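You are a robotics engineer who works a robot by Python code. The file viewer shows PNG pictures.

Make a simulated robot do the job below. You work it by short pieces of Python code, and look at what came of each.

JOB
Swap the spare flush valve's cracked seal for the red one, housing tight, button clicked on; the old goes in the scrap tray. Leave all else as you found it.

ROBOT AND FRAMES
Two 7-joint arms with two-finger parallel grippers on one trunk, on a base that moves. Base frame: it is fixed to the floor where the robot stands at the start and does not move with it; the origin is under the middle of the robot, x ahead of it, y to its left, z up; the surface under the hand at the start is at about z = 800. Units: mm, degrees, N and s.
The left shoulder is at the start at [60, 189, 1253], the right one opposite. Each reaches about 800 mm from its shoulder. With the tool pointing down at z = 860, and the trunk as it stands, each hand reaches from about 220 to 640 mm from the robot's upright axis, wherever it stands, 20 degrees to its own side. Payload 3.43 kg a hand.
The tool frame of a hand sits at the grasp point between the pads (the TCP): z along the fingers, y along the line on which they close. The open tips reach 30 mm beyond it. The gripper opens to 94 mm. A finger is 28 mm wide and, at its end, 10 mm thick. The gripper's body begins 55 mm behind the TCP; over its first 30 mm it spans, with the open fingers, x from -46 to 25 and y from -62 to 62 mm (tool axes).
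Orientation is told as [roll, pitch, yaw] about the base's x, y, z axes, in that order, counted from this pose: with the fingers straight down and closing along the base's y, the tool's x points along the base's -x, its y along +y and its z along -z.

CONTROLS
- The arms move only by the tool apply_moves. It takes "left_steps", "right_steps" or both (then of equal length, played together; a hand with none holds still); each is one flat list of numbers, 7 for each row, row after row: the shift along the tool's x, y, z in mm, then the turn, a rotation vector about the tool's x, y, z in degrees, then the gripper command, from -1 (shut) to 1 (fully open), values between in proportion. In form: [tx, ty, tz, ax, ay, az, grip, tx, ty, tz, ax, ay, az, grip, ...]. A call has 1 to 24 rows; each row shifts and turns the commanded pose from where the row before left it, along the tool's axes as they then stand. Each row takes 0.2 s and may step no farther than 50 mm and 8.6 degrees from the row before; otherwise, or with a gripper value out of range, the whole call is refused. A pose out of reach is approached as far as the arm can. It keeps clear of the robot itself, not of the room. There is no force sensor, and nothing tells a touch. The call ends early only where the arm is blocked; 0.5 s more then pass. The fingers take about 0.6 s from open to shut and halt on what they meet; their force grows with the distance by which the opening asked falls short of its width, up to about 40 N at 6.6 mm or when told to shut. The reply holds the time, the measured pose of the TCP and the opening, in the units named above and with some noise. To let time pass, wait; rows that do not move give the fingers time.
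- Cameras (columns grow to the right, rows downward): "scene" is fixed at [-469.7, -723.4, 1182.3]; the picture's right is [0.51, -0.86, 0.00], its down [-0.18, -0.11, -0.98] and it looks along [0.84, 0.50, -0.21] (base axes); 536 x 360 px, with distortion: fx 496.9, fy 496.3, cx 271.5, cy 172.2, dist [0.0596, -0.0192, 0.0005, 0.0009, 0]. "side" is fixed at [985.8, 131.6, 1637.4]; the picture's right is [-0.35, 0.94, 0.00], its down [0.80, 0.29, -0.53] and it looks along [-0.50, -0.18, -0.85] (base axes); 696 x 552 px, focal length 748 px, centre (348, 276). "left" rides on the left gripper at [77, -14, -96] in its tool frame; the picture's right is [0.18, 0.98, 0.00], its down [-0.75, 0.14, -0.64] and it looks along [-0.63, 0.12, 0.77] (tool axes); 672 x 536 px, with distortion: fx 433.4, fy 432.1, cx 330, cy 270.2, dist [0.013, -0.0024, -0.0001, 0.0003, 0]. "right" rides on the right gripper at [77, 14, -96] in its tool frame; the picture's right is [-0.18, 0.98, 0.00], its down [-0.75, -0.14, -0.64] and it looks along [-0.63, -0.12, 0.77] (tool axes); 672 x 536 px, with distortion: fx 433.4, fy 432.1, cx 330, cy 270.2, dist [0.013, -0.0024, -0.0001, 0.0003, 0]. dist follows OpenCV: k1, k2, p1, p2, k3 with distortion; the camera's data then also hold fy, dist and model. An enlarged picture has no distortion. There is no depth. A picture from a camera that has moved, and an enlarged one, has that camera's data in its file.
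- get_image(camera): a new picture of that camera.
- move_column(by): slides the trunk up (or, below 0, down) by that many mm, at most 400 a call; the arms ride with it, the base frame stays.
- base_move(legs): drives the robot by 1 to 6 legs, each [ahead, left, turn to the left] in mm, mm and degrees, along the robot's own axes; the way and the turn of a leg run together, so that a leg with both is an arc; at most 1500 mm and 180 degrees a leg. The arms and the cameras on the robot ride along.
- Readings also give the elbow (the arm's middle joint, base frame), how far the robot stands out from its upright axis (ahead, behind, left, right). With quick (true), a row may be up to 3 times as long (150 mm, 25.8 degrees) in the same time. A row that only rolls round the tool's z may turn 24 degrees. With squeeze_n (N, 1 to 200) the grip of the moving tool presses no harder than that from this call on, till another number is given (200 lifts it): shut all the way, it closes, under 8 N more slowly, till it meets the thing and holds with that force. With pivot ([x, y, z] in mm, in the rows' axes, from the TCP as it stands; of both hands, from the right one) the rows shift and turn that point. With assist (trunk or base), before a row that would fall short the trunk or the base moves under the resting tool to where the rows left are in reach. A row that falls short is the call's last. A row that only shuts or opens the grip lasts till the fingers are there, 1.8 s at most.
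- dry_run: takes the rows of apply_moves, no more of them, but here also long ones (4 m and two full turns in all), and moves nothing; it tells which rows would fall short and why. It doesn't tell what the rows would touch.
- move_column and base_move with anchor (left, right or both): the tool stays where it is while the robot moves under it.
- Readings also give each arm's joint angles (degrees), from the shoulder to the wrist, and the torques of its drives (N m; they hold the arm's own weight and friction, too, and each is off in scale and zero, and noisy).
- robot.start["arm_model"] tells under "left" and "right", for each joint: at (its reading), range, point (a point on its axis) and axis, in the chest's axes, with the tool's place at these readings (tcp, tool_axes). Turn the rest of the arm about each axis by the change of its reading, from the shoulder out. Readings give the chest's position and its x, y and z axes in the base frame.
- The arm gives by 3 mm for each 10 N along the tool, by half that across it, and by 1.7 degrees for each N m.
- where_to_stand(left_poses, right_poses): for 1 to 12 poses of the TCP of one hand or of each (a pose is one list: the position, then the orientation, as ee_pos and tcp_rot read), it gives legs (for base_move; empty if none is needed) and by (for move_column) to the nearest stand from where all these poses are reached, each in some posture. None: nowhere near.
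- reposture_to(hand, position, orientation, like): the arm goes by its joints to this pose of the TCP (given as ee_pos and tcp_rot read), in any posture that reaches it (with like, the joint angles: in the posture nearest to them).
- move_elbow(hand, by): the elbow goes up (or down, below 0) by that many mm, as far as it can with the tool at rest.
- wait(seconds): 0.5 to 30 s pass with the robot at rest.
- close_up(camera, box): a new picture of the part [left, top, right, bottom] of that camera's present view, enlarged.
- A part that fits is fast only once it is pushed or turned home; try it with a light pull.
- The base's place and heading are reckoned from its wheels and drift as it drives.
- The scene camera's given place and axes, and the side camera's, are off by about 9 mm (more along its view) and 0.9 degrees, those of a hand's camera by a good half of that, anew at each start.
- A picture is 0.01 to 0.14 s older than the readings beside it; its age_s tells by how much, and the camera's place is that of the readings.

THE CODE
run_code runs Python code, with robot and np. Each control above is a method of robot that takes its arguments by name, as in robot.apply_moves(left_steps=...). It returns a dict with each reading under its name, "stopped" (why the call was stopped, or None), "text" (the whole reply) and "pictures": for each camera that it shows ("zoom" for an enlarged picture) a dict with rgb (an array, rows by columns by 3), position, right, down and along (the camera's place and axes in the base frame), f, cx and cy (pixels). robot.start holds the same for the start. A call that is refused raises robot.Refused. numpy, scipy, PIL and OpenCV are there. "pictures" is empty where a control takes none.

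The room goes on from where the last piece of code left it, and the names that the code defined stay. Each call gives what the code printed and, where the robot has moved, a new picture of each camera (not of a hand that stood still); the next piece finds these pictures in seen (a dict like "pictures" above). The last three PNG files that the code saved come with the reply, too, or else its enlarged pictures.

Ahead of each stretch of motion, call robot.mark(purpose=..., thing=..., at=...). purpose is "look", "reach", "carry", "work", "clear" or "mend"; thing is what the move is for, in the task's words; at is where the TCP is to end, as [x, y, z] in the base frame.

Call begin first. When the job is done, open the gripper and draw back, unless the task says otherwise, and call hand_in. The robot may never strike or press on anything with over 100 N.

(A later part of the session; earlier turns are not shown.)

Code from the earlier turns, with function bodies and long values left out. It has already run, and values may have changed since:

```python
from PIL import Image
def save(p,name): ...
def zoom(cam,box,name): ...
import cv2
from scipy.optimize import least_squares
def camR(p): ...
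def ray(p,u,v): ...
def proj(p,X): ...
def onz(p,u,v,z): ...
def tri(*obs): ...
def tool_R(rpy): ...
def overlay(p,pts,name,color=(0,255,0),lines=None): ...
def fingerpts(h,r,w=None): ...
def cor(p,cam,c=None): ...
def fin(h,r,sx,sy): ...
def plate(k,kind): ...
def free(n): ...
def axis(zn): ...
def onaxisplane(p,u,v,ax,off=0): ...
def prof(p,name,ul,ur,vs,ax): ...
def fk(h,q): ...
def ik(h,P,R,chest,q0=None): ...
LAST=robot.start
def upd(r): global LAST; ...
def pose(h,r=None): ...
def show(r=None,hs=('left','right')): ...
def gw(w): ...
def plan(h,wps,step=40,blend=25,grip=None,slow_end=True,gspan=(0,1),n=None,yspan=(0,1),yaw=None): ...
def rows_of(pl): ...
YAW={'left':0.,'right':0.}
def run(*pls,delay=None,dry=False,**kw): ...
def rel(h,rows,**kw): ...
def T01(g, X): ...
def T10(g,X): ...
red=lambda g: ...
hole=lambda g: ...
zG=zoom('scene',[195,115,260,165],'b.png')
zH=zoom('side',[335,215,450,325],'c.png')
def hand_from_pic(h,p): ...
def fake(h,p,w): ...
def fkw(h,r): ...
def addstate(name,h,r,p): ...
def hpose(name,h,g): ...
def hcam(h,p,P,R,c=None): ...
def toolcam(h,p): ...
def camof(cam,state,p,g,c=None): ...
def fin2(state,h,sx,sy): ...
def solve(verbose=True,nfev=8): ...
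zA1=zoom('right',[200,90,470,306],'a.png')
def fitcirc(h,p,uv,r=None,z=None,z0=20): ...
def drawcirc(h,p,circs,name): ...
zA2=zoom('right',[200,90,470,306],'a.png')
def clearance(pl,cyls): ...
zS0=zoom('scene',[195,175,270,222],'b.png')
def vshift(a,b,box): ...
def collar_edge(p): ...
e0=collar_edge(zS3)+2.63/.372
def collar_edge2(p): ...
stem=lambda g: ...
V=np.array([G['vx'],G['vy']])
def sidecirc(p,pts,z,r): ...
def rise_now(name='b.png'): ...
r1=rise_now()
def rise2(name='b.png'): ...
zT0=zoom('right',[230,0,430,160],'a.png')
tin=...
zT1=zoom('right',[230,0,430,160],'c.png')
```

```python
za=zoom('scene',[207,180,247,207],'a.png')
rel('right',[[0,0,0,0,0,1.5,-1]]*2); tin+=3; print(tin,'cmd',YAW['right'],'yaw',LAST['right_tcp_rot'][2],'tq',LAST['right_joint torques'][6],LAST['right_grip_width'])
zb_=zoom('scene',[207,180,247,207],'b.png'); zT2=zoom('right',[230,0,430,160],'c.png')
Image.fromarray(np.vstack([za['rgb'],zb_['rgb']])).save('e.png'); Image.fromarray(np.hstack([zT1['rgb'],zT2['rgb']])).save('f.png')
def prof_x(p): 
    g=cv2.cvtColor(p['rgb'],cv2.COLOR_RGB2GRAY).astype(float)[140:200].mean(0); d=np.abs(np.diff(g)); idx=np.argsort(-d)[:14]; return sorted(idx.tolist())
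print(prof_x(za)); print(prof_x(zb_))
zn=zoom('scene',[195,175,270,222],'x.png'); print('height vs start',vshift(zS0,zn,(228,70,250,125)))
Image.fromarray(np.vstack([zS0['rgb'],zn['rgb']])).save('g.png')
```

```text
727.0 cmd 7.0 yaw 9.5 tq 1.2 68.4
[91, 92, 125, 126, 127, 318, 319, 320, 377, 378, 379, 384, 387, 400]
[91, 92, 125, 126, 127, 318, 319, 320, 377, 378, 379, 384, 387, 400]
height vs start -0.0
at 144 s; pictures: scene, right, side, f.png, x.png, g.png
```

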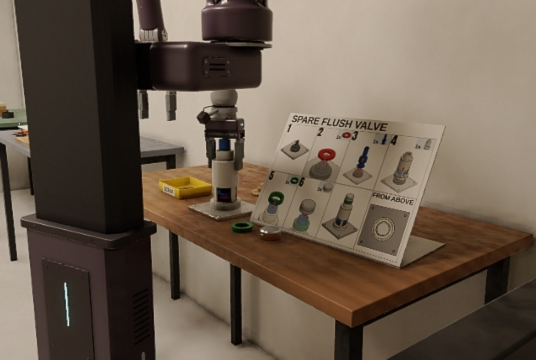

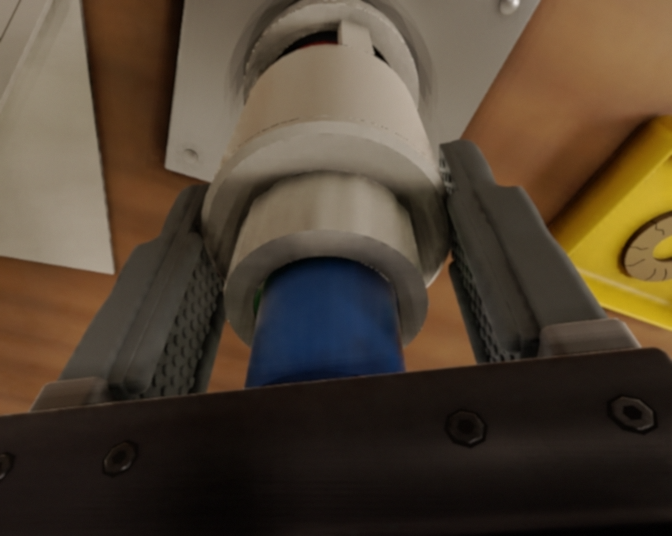

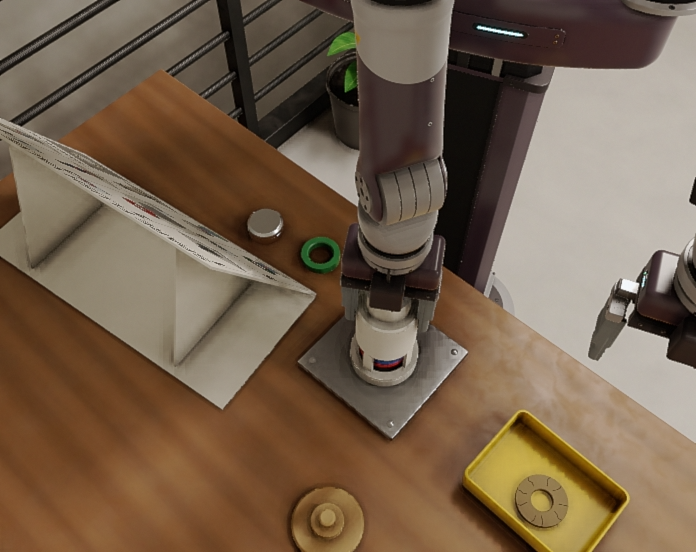

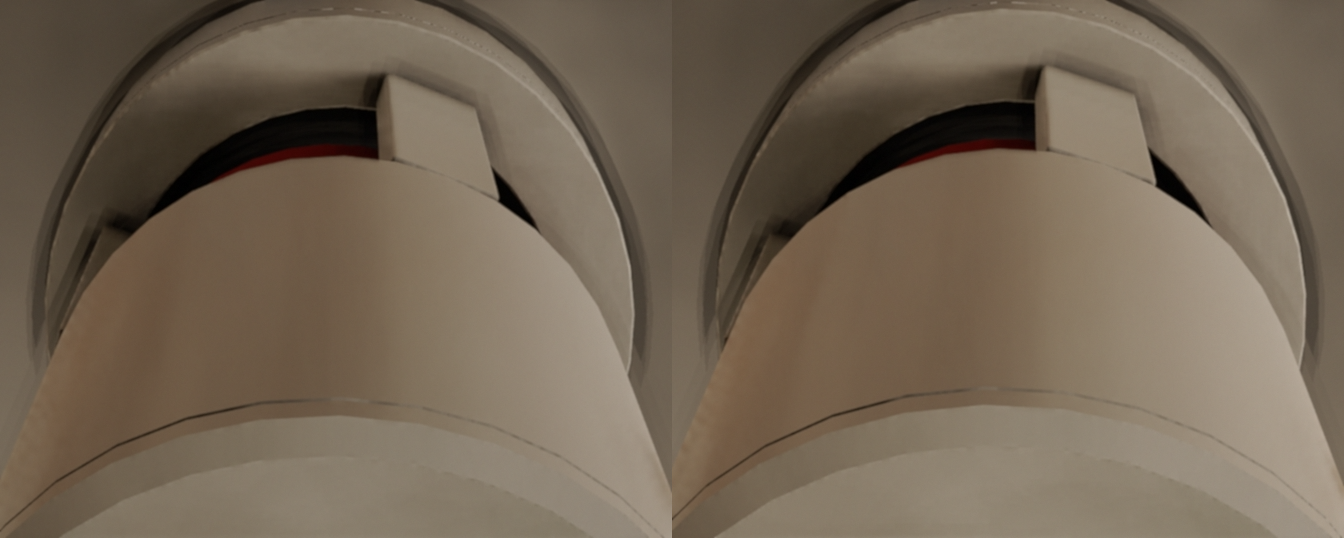

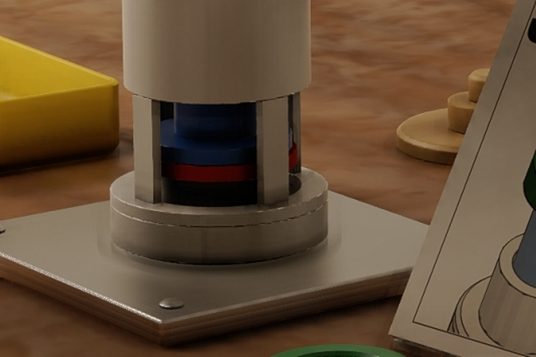

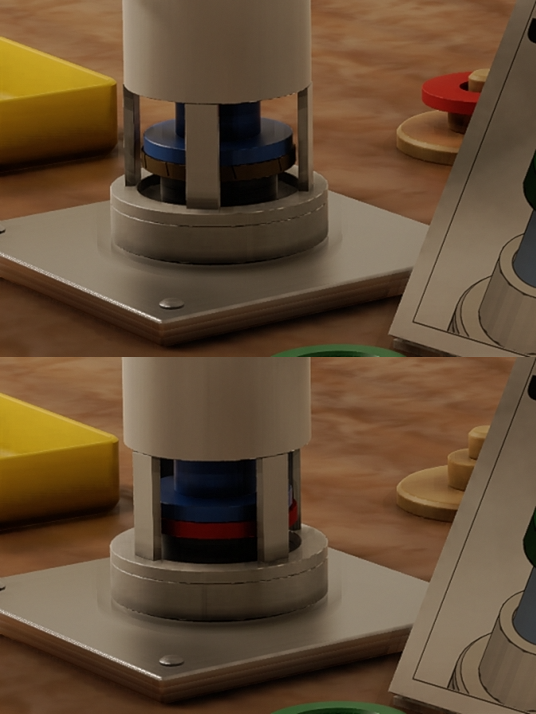

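```python
robot.mark(purpose='clear',thing='housing',at=[593.4,34.3,1045])
rel('right',[[0,0,0,0,0,0,gw(88)]]); show(hs=['right'])
P,_=pose('right')
pr=plan('right',[[P[0],P[1],1050],[566,0,1056],[520,-70,990],[479,-94,885],[478.8,-94,833]],step=36,blend=[15,25,50,25],grip=gw(68),gspan=(.4,.75),yaw=0,yspan=(.2,.7))
cl=clearance(pr,[(593.6,34.6,16,997),(593.6,34.6,24,966),(593.6,34.6,35,940),(462,-181,24,823),(479,-94,25.5,812)]); print(cl)
t=robot.dry_run(right_steps=[float(x) for r in rows_of(pr) for x in r])['text']; print(t)
if min(cl)>=6 and 'every row' in t:
    robot.mark(purpose='reach',thing='green ring',at=[478.8,-94,832])
    run(pr); show(hs=['right'])
    zU1=zoom('right',[200,90,470,306],'a.png')
    Image.fromarray(np.hstack([zA2['rgb'],zU1['rgb']])).save('b.png')
```

```text
right [594.9, 35.3, 945.8] [0.0, -0.2, 7.1] w 87.7 q [-40.2, 45.4, 40.0, 86.1, -0.9, 8.4, 33.8] tq [-0.53, -11.79, -7.82, -1.4, -0.08, -0.04, 0.13]
[8, 12, 25, 27, 20, 17, 32, 43, 49, 55, 35, 10, 9]
every row is in reach
right [478.1, -95.2, 832.5] [0.1, 0.2, -0.1] w 67.4 q [-31.9, 61.1, 56.2, 88.2, -0.5, -25.4, 32.4] tq [-0.59, -9.36, -3.73, 1.85, -0.18, -0.05, 0.08]
at 148 s; pictures: scene, right, side, a.png, b.png
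```

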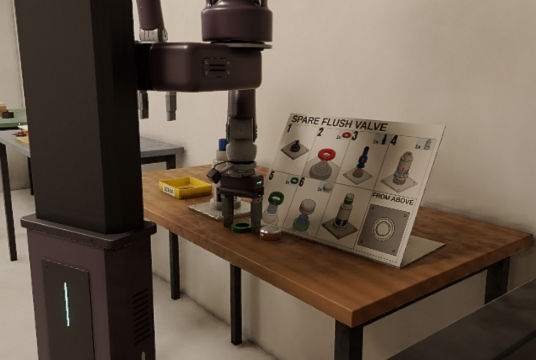

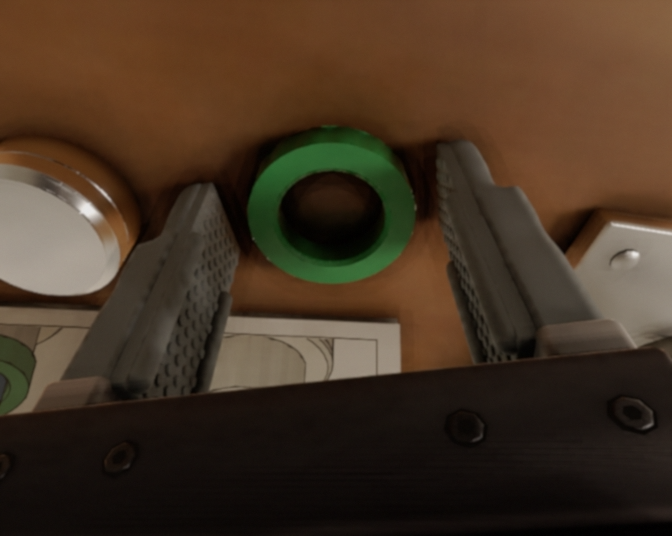

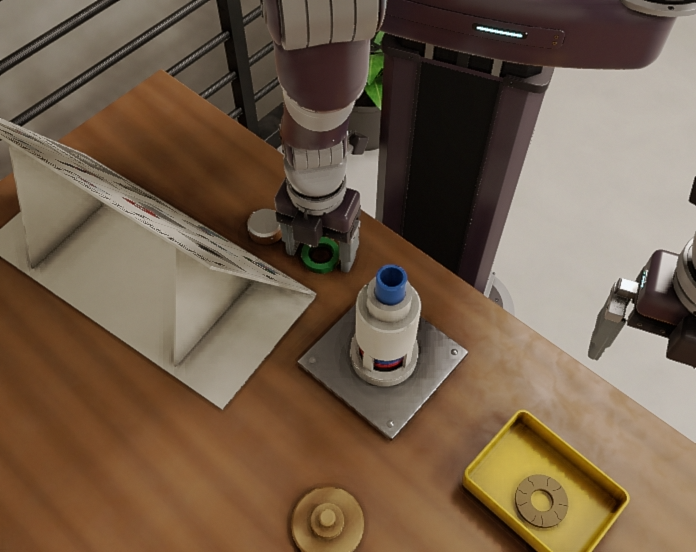

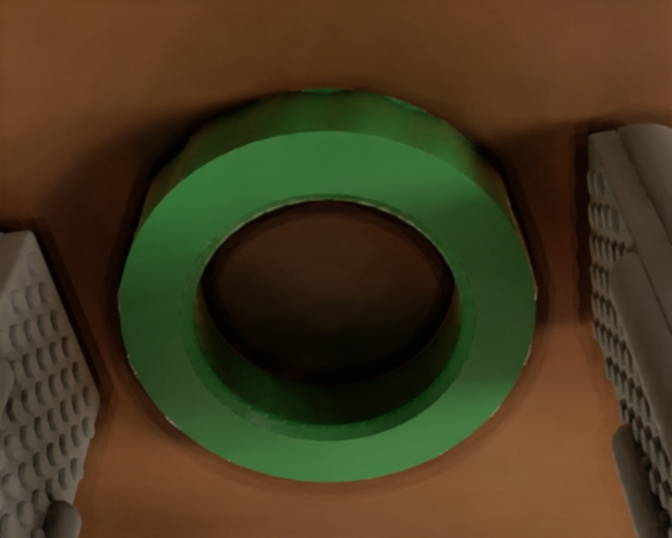

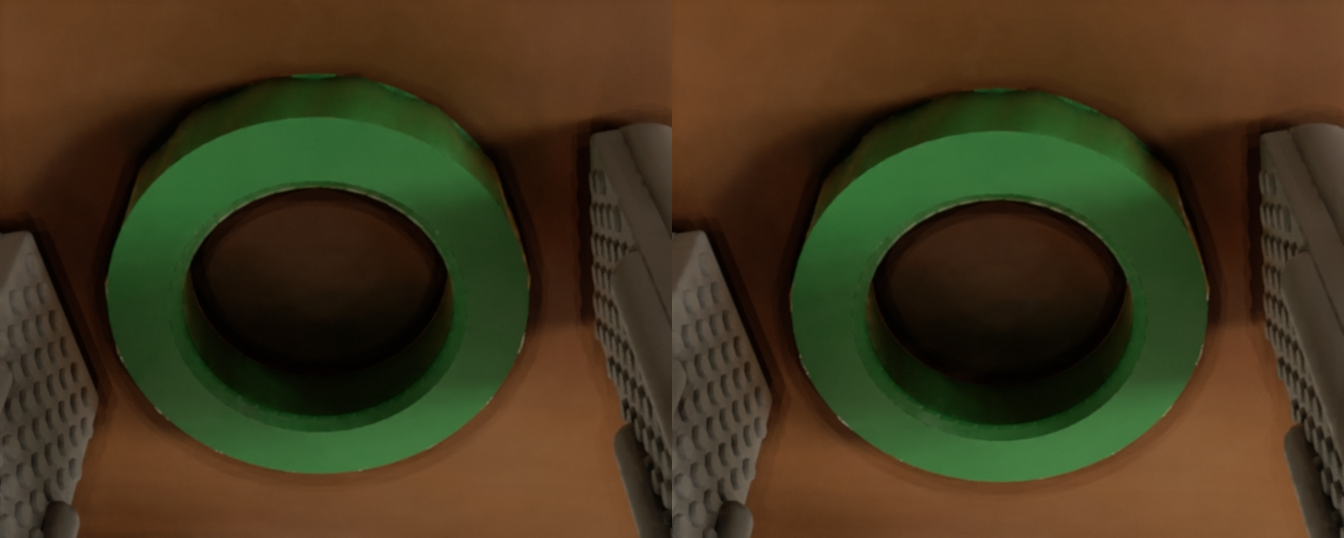

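```python
rel('right',[[-1.7,0.9,0.3,0,0,0,gw(60)],[0,0,0,0,0,0,-1]]); show(hs=['right'])
P,_=pose('right')
if 48<LAST['right_grip_width']<53:
    robot.mark(purpose='carry',thing='green ring',at=[593,34.5,998.5])
    run(plan('right',[[P[0],P[1],885],[522,-70,995],[568,2,1056],[593,34.5,1056],[593,34.5,1036]],step=32,blend=[25,50,20,10])); show(hs=['right']); st11=LAST
    zU2=zoom('right',[200,90,470,306],'a.png'); zU3=zoom('scene',[195,115,260,165],'b.png'); zU4=zoom('side',[345,230,440,325],'c.png')
```

```text
right [479.1, -94.8, 832.3] [0.3, 0.1, -0.3] w 50.1 q [-32.0, 61.0, 56.2, 88.2, -0.5, -25.5, 32.5] tq [-0.81, -8.65, -3.74, 1.53, -0.23, -0.05, 0.16]
right [591.8, 35.6, 1035.8] [0.0, -0.2, 0.2] w 50.1 q [-40.4, 33.0, 31.6, 100.5, -0.2, 14.8, 40.2] tq [-0.97, -11.47, -8.41, -1.91, -0.19, -0.09, 0.14]
at 152 s; pictures: scene, right, side, a.png, b.png, c.png
```

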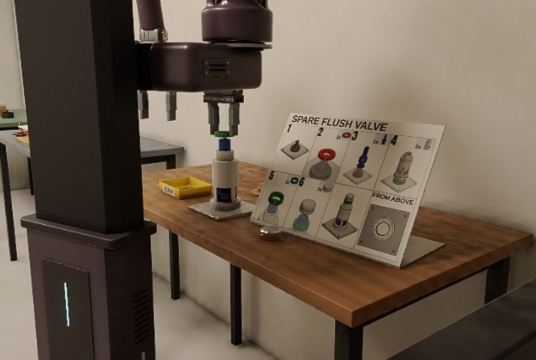

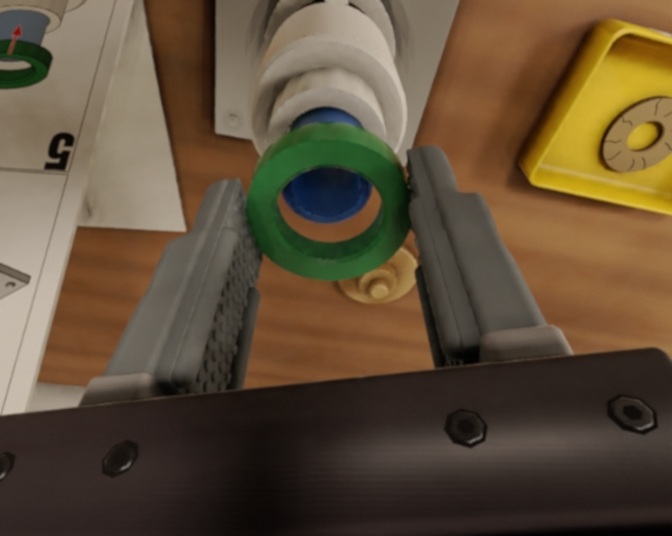

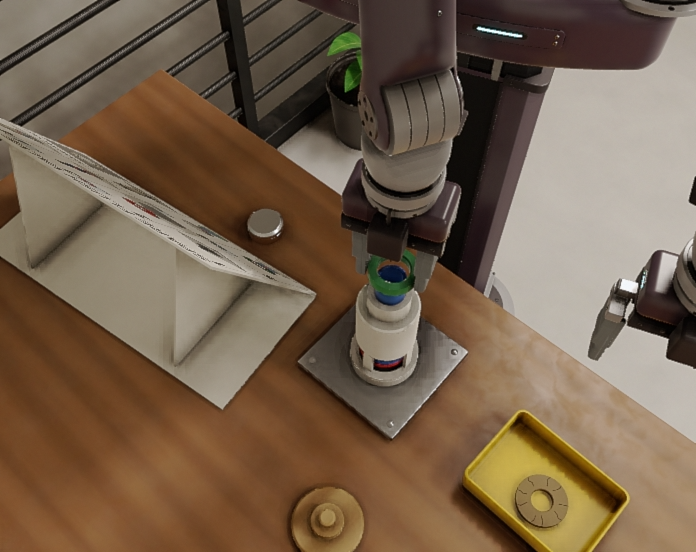

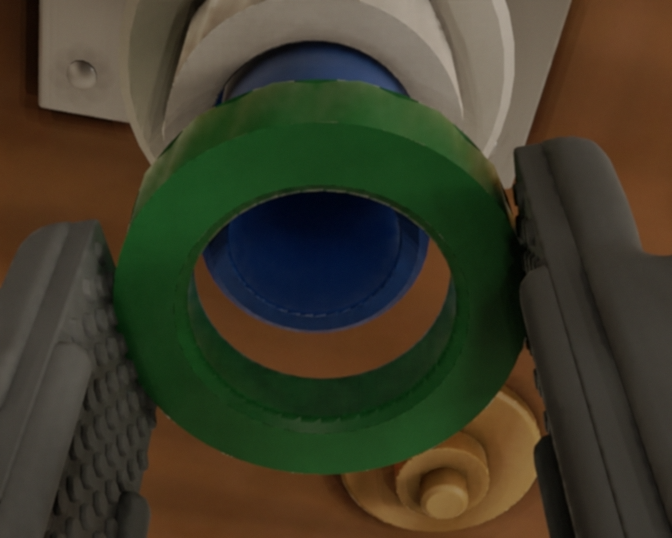

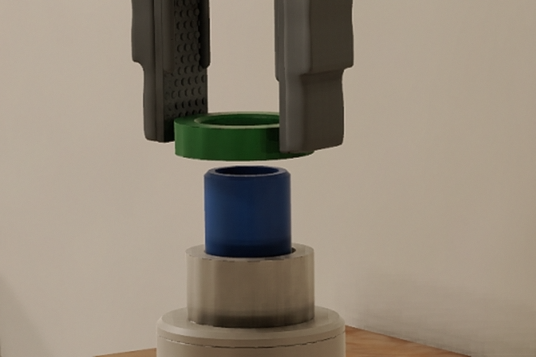

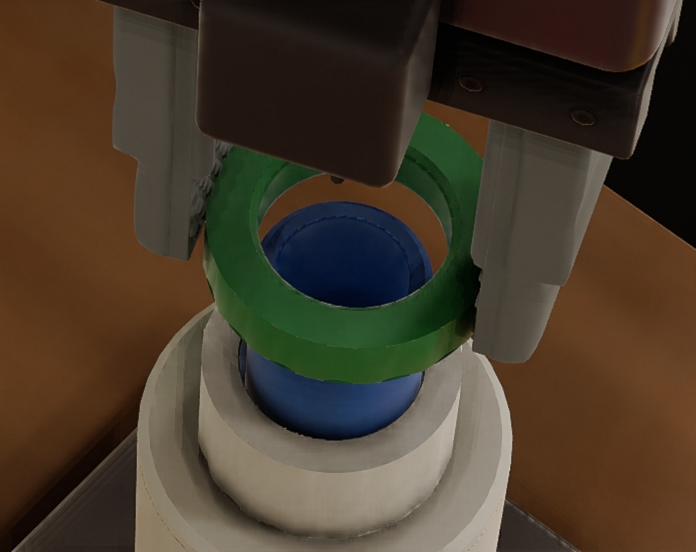

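```python
c4=cor(zU3,'scene')
prof(c4,'ring',174.5,313,[128,161],V); prof(c4,'stem',204,291,[178,176],V)
zr_t=onaxisplane(c4,244,128,V,25.5)[1]; zr_b=onaxisplane(c4,244,161,V,25.5)[1]; zst=onaxisplane(c4,247.5,171,V,0)[1]; print(zr_t,zr_b,zst)
ring=fitcirc('right',zU2,[(114,295),(322,122),(322,474),(175,428),(476,420),(170,172),(468,176)],r=25.5)
stm=fitcirc('right',zU2,[(228,235),(401,235),(315,316),(252,290),(378,290)],z=ring[2]+(zr_t-zst))
drawcirc('right',zU2,[ring,stm],'a.png')
c5=cor(zU4,'side'); n=np.array(c5['position'][:2])-V; n/=np.linalg.norm(n)
print('side: ring front',(onz(c5,338,383,zr_b)[:2]-V)@n-25.5,'stem back',(onz(c5,345,202,zst)[:2]-V)@n+14)
```

```text
ring D 50.6 off -1.2 z front [np.float64(1015.1), np.float64(1003.2)]
stem D 31.9 off -0.2 z front [np.float64(995.6), np.float64(996.4)]
1015.1561652056515 1003.1927576762843 995.9556155611422
tool xyz,r [ 0.2   0.02 19.7  25.5 ] res [-0.38  0.03 -0.29  0.35  0.18  0.24 -0.15]
tool xyz,r [ 0.25 -1.   38.9  11.74] res [ 0.03  0.04  0.15 -0.1  -0.12]
side: ring front 1.4652540774364375 stem back -0.494375722630398
at 152 s; pictures: a.png
```

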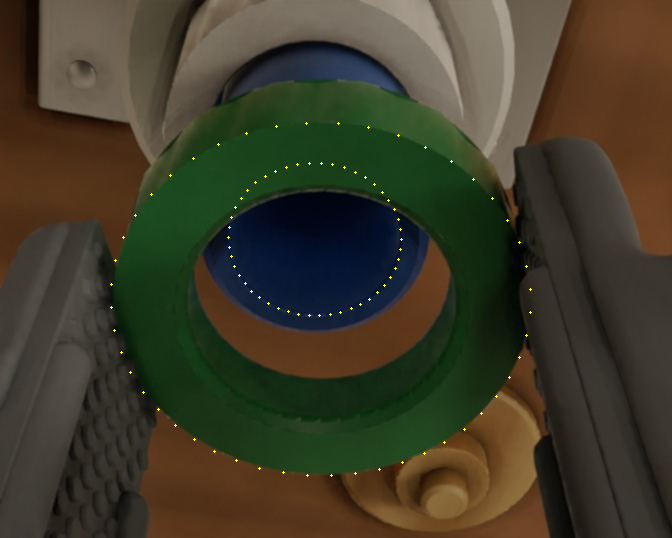

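```python
rel('right',[[0,-1.0,3,0,0,0,-1]]+[[0,0,d,0,0,0,-1] for d in(4,5,7,8,6,3,1.5)]); show(hs=['right'])
zU5=zoom('scene',[195,115,260,165],'b.png'); zU6=zoom('right',[200,90,470,306],'a.png')
```

```text
right [592.3, 35.1, 998.5] [0.0, -0.2, 0.2] w 50.1 q [-40.3, 38.8, 33.3, 96.9, 0.1, 10.9, 39.8] tq [-0.87, -9.88, -7.0, -1.68, -0.14, -0.21, 0.12]
at 153 s; pictures: scene, right, side, b.png, a.png
```

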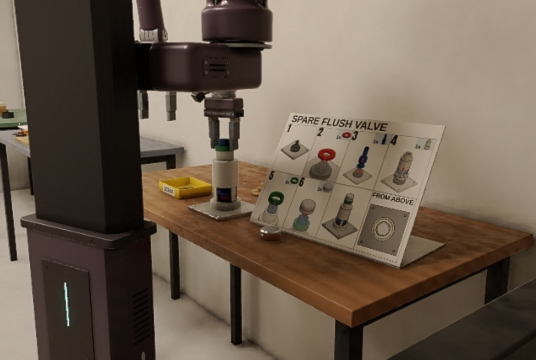

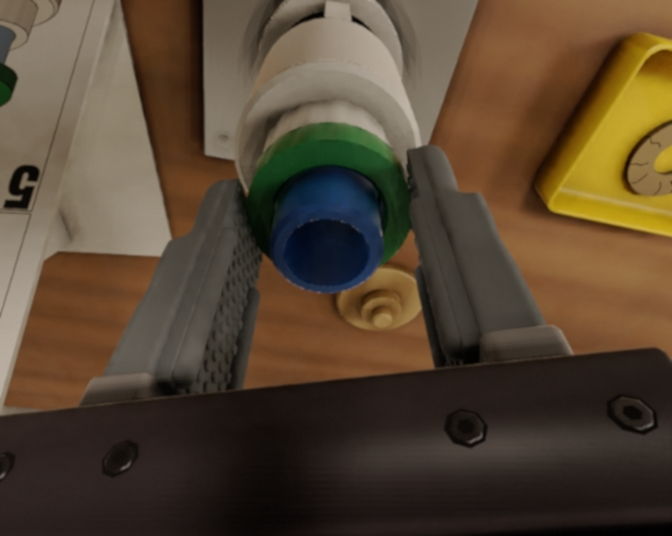

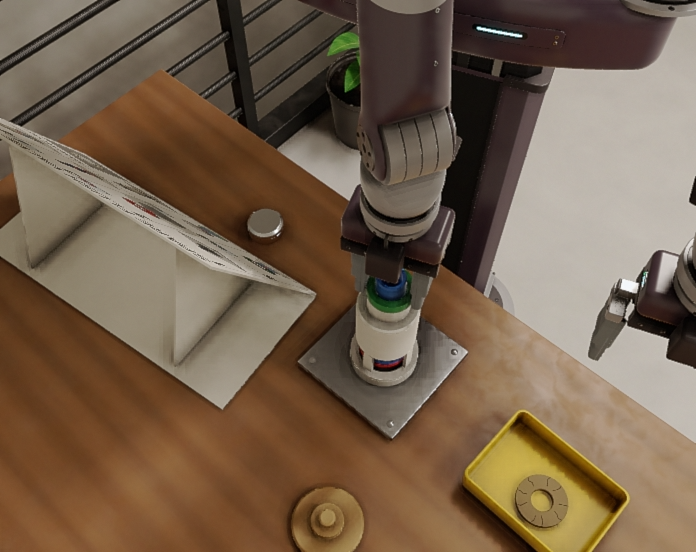

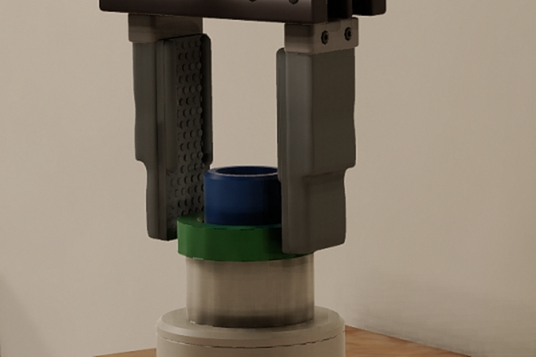

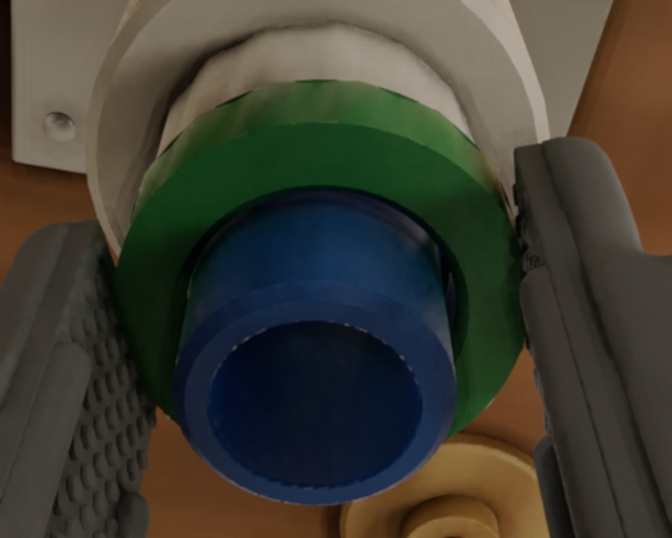

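```python
robot.mark(purpose='clear',thing='green ring',at=[592.5,35,1050])
rel('right',[[0,-0.6,0,0,0,0,gw(68)]]); show(hs=['right'])
P,_=pose('right')
pr=plan('right',[[P[0],P[1],1052],[572,-5,1056],[530,-135,990],[463,-181,885],[462.7,-181,833]],step=38,blend=[15,20,50,25])
cl=clearance(pr,[(593.6,34.6,16,997),(593.6,34.6,25.5,978),(593.6,34.6,35,940),(462.7,-181,24,823)]); print(cl)
t=robot.dry_run(right_steps=[float(x) for r in rows_of(pr) for x in r])['text']; print(t)
if min(cl)>=6 and 'every row' in t:
    robot.mark(purpose='reach',thing='button',at=[462.7,-181,833])
    run(pr); show(hs=['right'])
    zW1=zoom('right',[200,90,470,306],'a.png')
    Image.fromarray(np.hstack([zA1['rgb'],zW1['rgb']])).save('b.png')
    zW2=zoom('side',[345,240,440,335],'c.png')
```

```text
right [592.8, 34.7, 998.6] [0.0, -0.2, 0.2] w 68.1 q [-40.3, 38.8, 33.4, 96.9, 0.2, 10.8, 39.6] tq [-0.77, -11.63, -7.93, -1.83, -0.24, -0.07, 0.16]
[8, 16, 25, 19, 26, 48, 73, 97, 87, 59, 30, 10, 10]
every row is in reach
right [462.4, -180.7, 834.3] [-0.2, 0.4, 0.2] w 68.1 q [-3.9, 64.7, 56.1, 93.5, 0.3, -33.9, 3.2] tq [-1.22, -8.22, -2.59, 2.75, -0.08, 0.03, 0.1]
at 158 s; pictures: scene, right, side, a.png, b.png, c.png
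```

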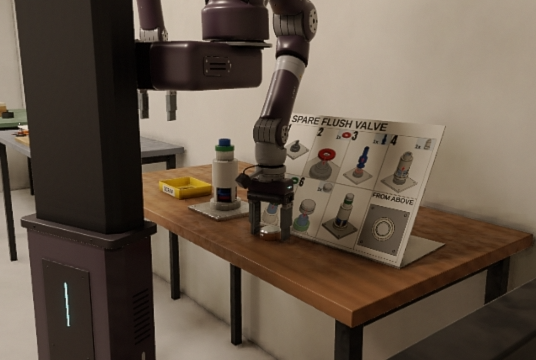

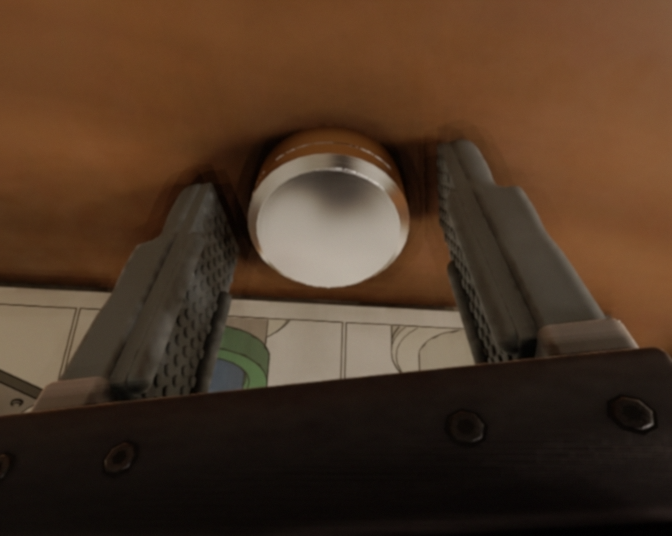

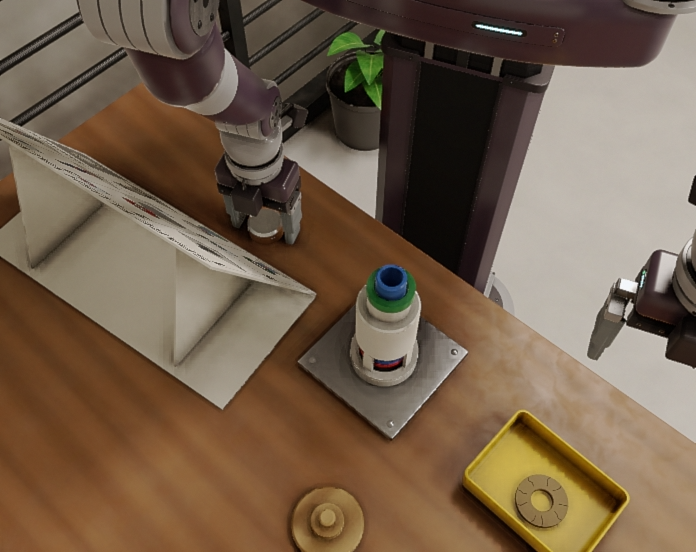

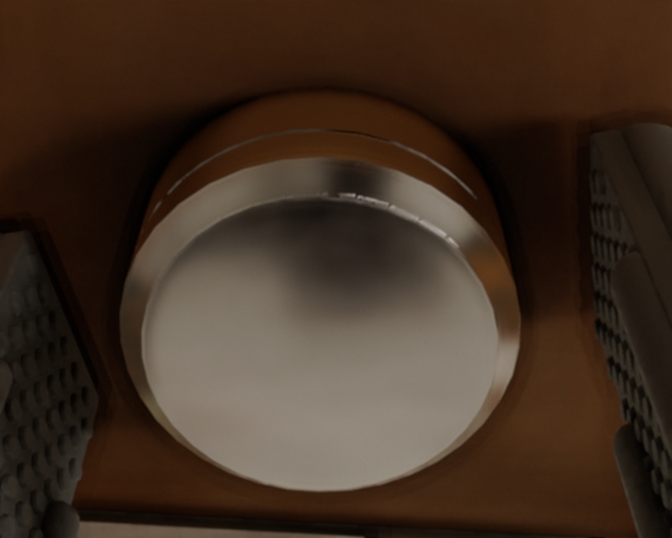

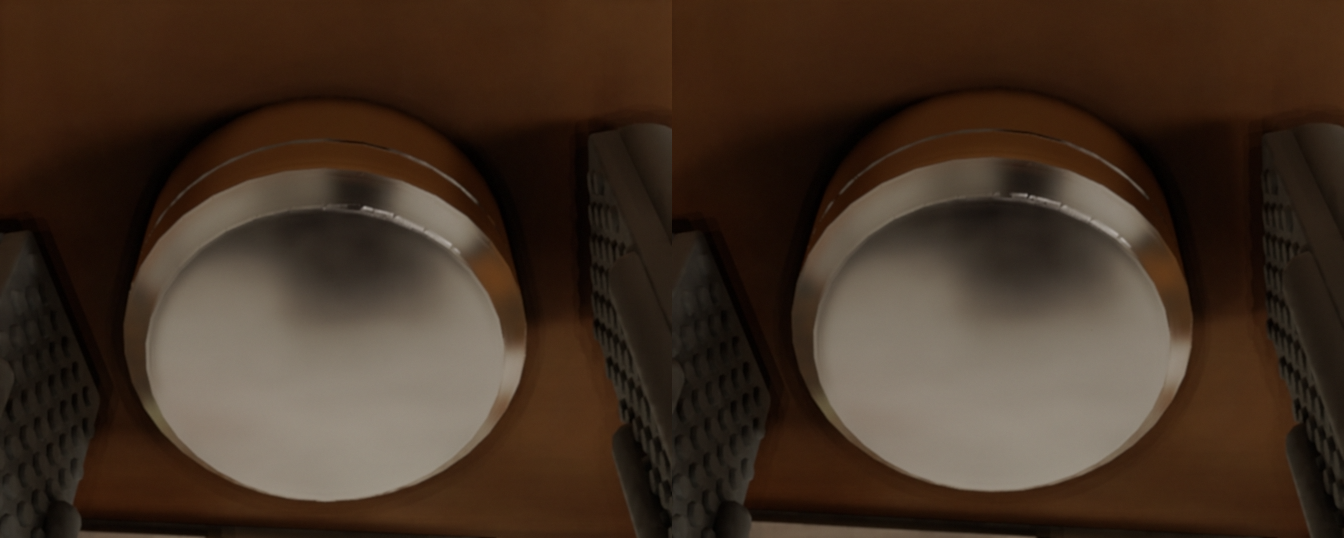

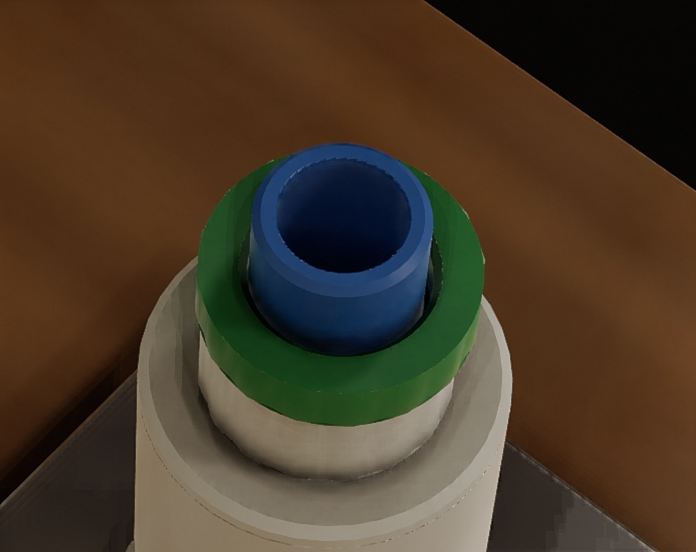

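```python
rel('right',[[0,0,1.0,0,0,0,gw(58)],[0,0,0,0,0,0,-1]]); show(hs=['right'])
P,_=pose('right')
if 44<LAST['right_grip_width']<50:
    robot.mark(purpose='carry',thing='button',at=[593,34.5,1018])
    run(plan('right',[[P[0],P[1],885],[530,-135,995],[572,-5,1056],[593,34.3,1056],[593,34.3,1036]],step=34,blend=[25,50,20,10])); show(hs=['right']); st12=LAST
    zW3=zoom('right',[200,60,470,306],'a.png'); zW4=zoom('scene',[195,115,260,165],'b.png'); zW5=zoom('side',[345,240,440,335],'c.png')
```

```text
right [463.1, -181.4, 835.2] [0.0, 0.1, 0.2] w 46.7 q [-3.6, 64.8, 56.3, 93.4, -0.1, -34.5, 3.2] tq [-0.78, -7.81, -2.41, 2.6, -0.16, 0.03, 0.08]
right [594.5, 36.2, 1034.0] [-0.1, 0.1, -0.4] w 46.7 q [-40.3, 36.4, 26.9, 103.2, -0.3, 13.7, 40.7] tq [-0.87, -11.81, -8.17, -1.96, -0.12, -0.09, 0.12]
at 162 s; pictures: scene, right, side, a.png, b.png, c.png
```

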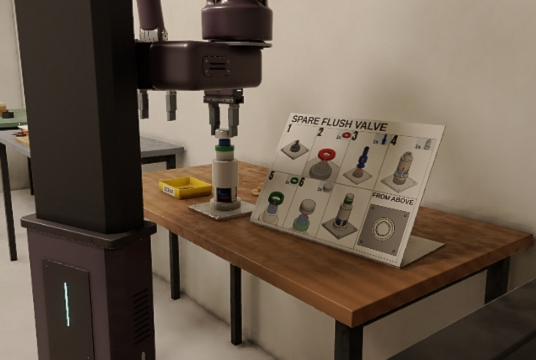

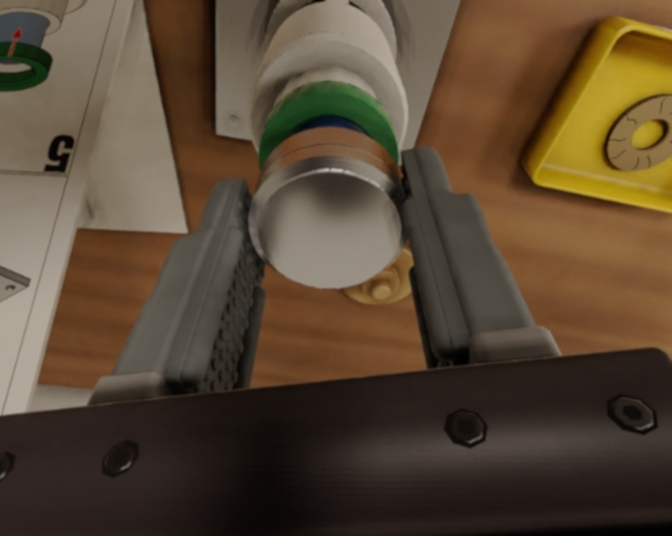

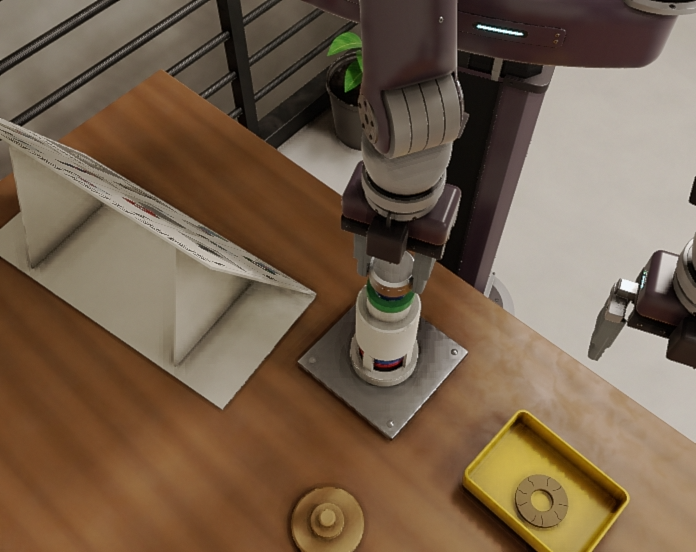

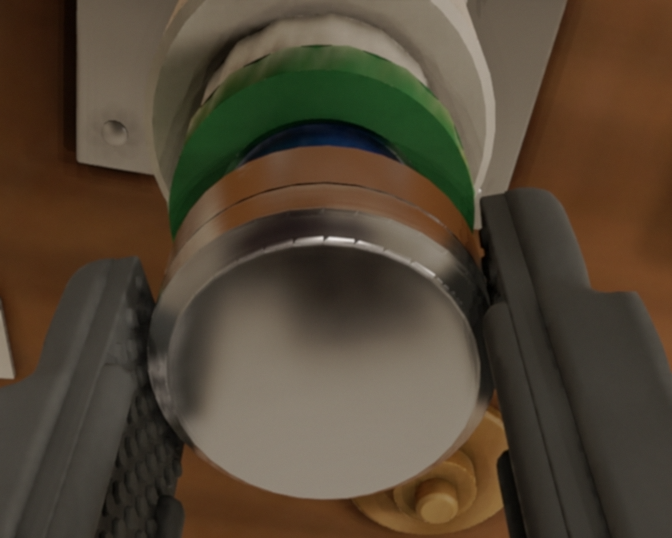

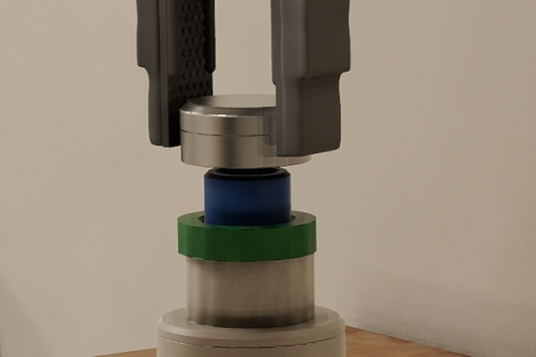

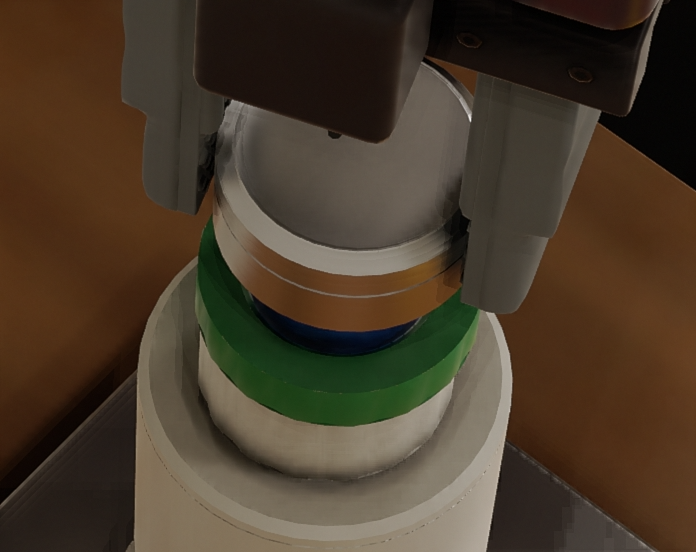

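```python
c4=cor(zW4,'scene'); c5=cor(zW5,'side'); c6=cor(zW2,'side')
prof(c4,'button',180.5,311,[116,135,168],V); prof(c4,'stem',204,291,[195],V)
cG=cor(zG,'scene'); prof(cG,'button0',183,314,[160,179,212],V)
zb=onaxisplane(c4,246,168,V,24)[1]; zb0=onaxisplane(cG,248,212,V,24)[1]; print(zb,zb0)
def circ_w(p,pts,z,r=None):
    X=np.array([onz(p,u,v,z)[:2] for u,v in pts]); o=least_squares(lambda c:np.linalg.norm(X-c[:2],axis=1)-(r or c[2]),np.r_[V,r or 15]); return o.x,np.round(o.fun,2)
print('stem',circ_w(c6,[(276,213),(412,216),(345,158),(343,273)],996.3))
print('button now',circ_w(c5,[(236,178),(350,249),(270,226),(430,224)],zb+21.8,20.7))
print('button start',circ_w(cor(zH,'side'),[(240,285),(446,288),(342,372)],zb0+21.8,20.7))
print('front now',onz(c5,343,331,zb),'front start',onz(cor(zH,'side'),338,440,zb0))
bt=fitcirc('right',zW3,[(168,372),(479,368),(325,244),(325,498)],r=20.7)
print(fake('right',zW3,1))
```

```text
button D 47.7 off -0.4 z front [np.float64(1019.3), np.float64(1012.4), np.float64(1000.4)]
stem D 31.9 off -0.3 z front [np.float64(989.4)]
button0 D 48.0 off 0.3 z front [np.float64(1003.3), np.float64(996.4), np.float64(984.4)]
1000.4318205877555 984.368167404264
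stem (array([593.99,  35.31,  11.89]), array([ 0.02,  0.02, -0.02, -0.02]))
button now (array([596.25,  35.46,  20.7 ]), array([-0.4 , -0.07,  0.43, -0.17]))
button start (array([593.92,  34.41,  20.7 ]), array([-0.03, -0.03,  0.  ]))
front now [ 618.72   43.26 1000.43] front start [616.31  42.08 984.37]
tool xyz,r [-0.53  0.14 11.89 20.7 ] res [-0.02 -0.02  0.02  0.02]
{'right_ee_pos': array([ 594.39,   35.47, 1033.5 ]), 'right_tcp_rot': array([-0.13,  0.07, -0.34]), 'right_grip_width': 1}
at 162 s; pictures: none, as the robot has not moved
```

```python
robot.mark(purpose='work',thing='button',at=[592.7,35,1017])
rel('right',[[1.8,-0.6,1.5,0,0,0,-1]]+[[0,0,d,0,0,0,-1] for d in(2,3,3,3,3,2)]); show(hs=['right'])
zX1=zoom('scene',[195,115,260,165],'b.png'); zX2=zoom('right',[200,60,470,306],'a.png')
Image.fromarray(np.vstack([zG['rgb'],zX1['rgb']])).save('b.png')
```

```text
right [592.1, 34.9, 1019.4] [-0.1, 0.1, -0.4] w 46.7 q [-40.4, 38.7, 27.7, 101.9, -0.5, 11.9, 41.0] tq [-0.81, -8.2, -6.59, -1.74, -0.2, -0.37, 0.09]
at 164 s; pictures: scene, right, side, a.png, b.png
```

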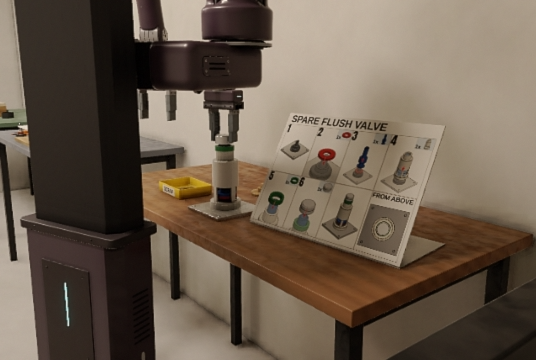

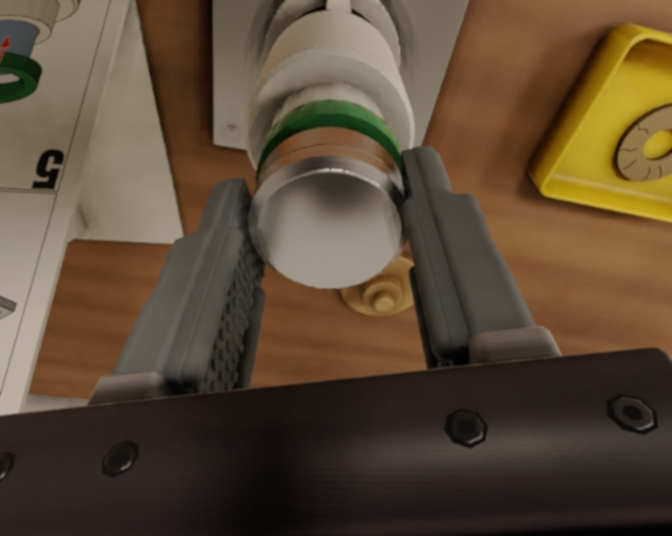

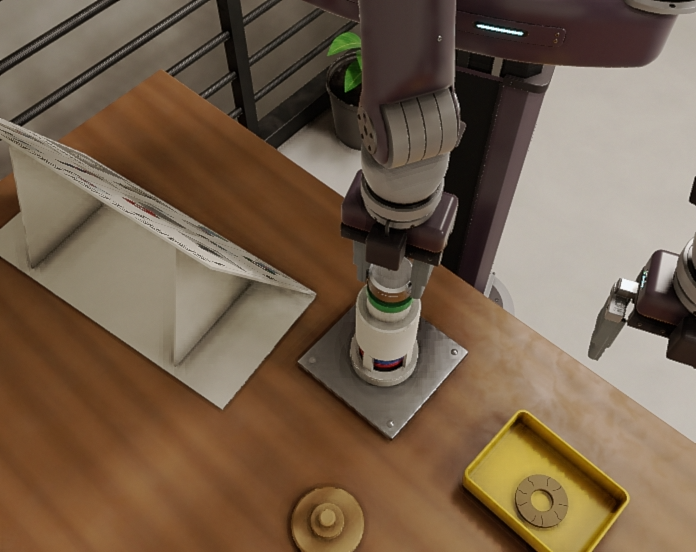

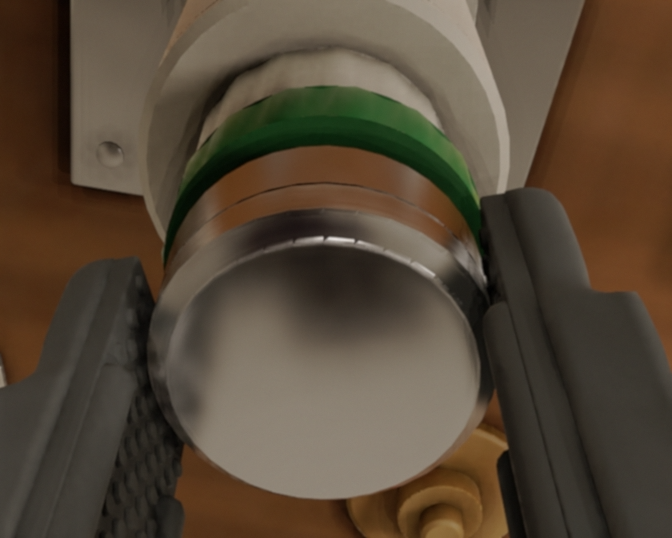

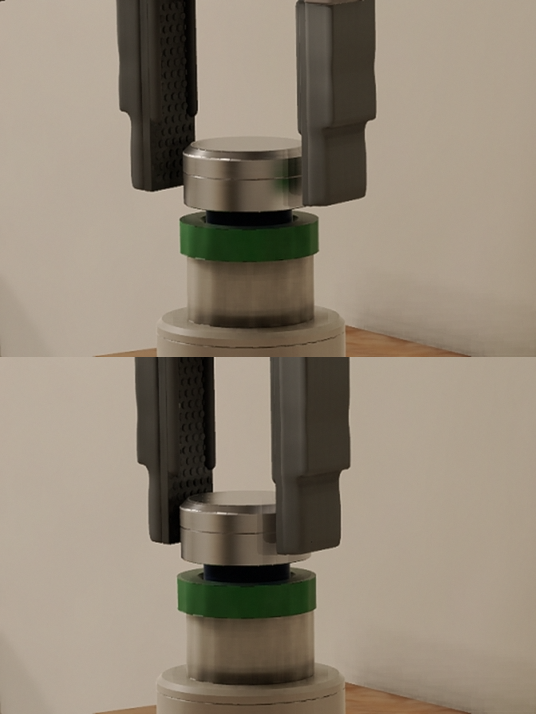

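```python
rel('right',[[0,0,1.5,0,0,0,-1]]*3); show(hs=['right'])
zX3=zoom('scene',[195,115,260,165],'b.png')
def bedge(p):
    g=cv2.cvtColor(p['rgb'],cv2.COLOR_RGB2GRAY).astype(float)[195:222,225:255].mean(1); d=-np.diff(g); i=int(np.argmax(d)); lo=max(i-2,0); w=np.clip(d[lo:i+3],0,None); return 195+lo+(w*np.arange(len(w))).sum()/w.sum()
print([round((bedge(zG)-bedge(z))*.365,2) for z in(zX1,zX3)])
Image.fromarray(np.vstack([zG['rgb'],zX3['rgb']])).save('b.png')
```

```text
right [592.3, 35.8, 1018.4] [-0.1, 0.0, -0.4] w 46.7 q [-40.4, 38.9, 27.7, 101.6, -0.7, 11.9, 41.2] tq [-1.88, -4.69, -3.95, -0.95, -0.1, -0.38, 0.17]
[np.float64(1.16), np.float64(-0.02)]
at 164 s; pictures: scene, side, b.png
```

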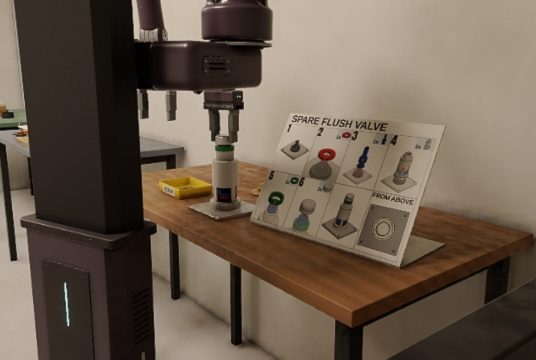

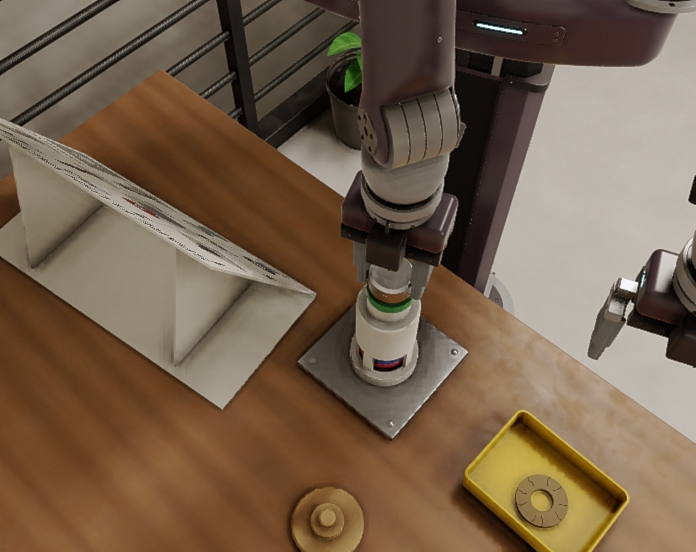

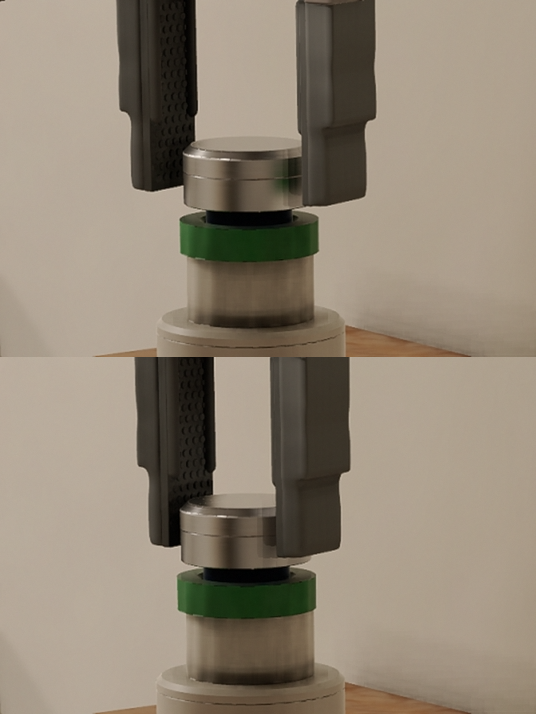

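```python
zY0=zoom('scene',[205,180,250,212],'a.png')
rel('right',[[0,0,-3.4,0,0,0,-1]]*3); show(hs=['right'])
zY1=zoom('scene',[205,180,250,212],'b.png'); zY2=zoom('scene',[195,115,260,165],'c.png')
Image.fromarray(np.vstack([zY0['rgb'],zY1['rgb']])).save('e.png')
```

```text
right [593.1, 35.6, 1022.3] [-0.2, 0.1, -0.4] w 46.7 q [-40.5, 38.1, 27.7, 102.2, -0.8, 12.1, 41.4] tq [-1.12, -11.49, -9.0, -2.09, -0.04, -0.1, 0.07]
at 165 s; pictures: scene, right, side, b.png, c.png, e.png
```

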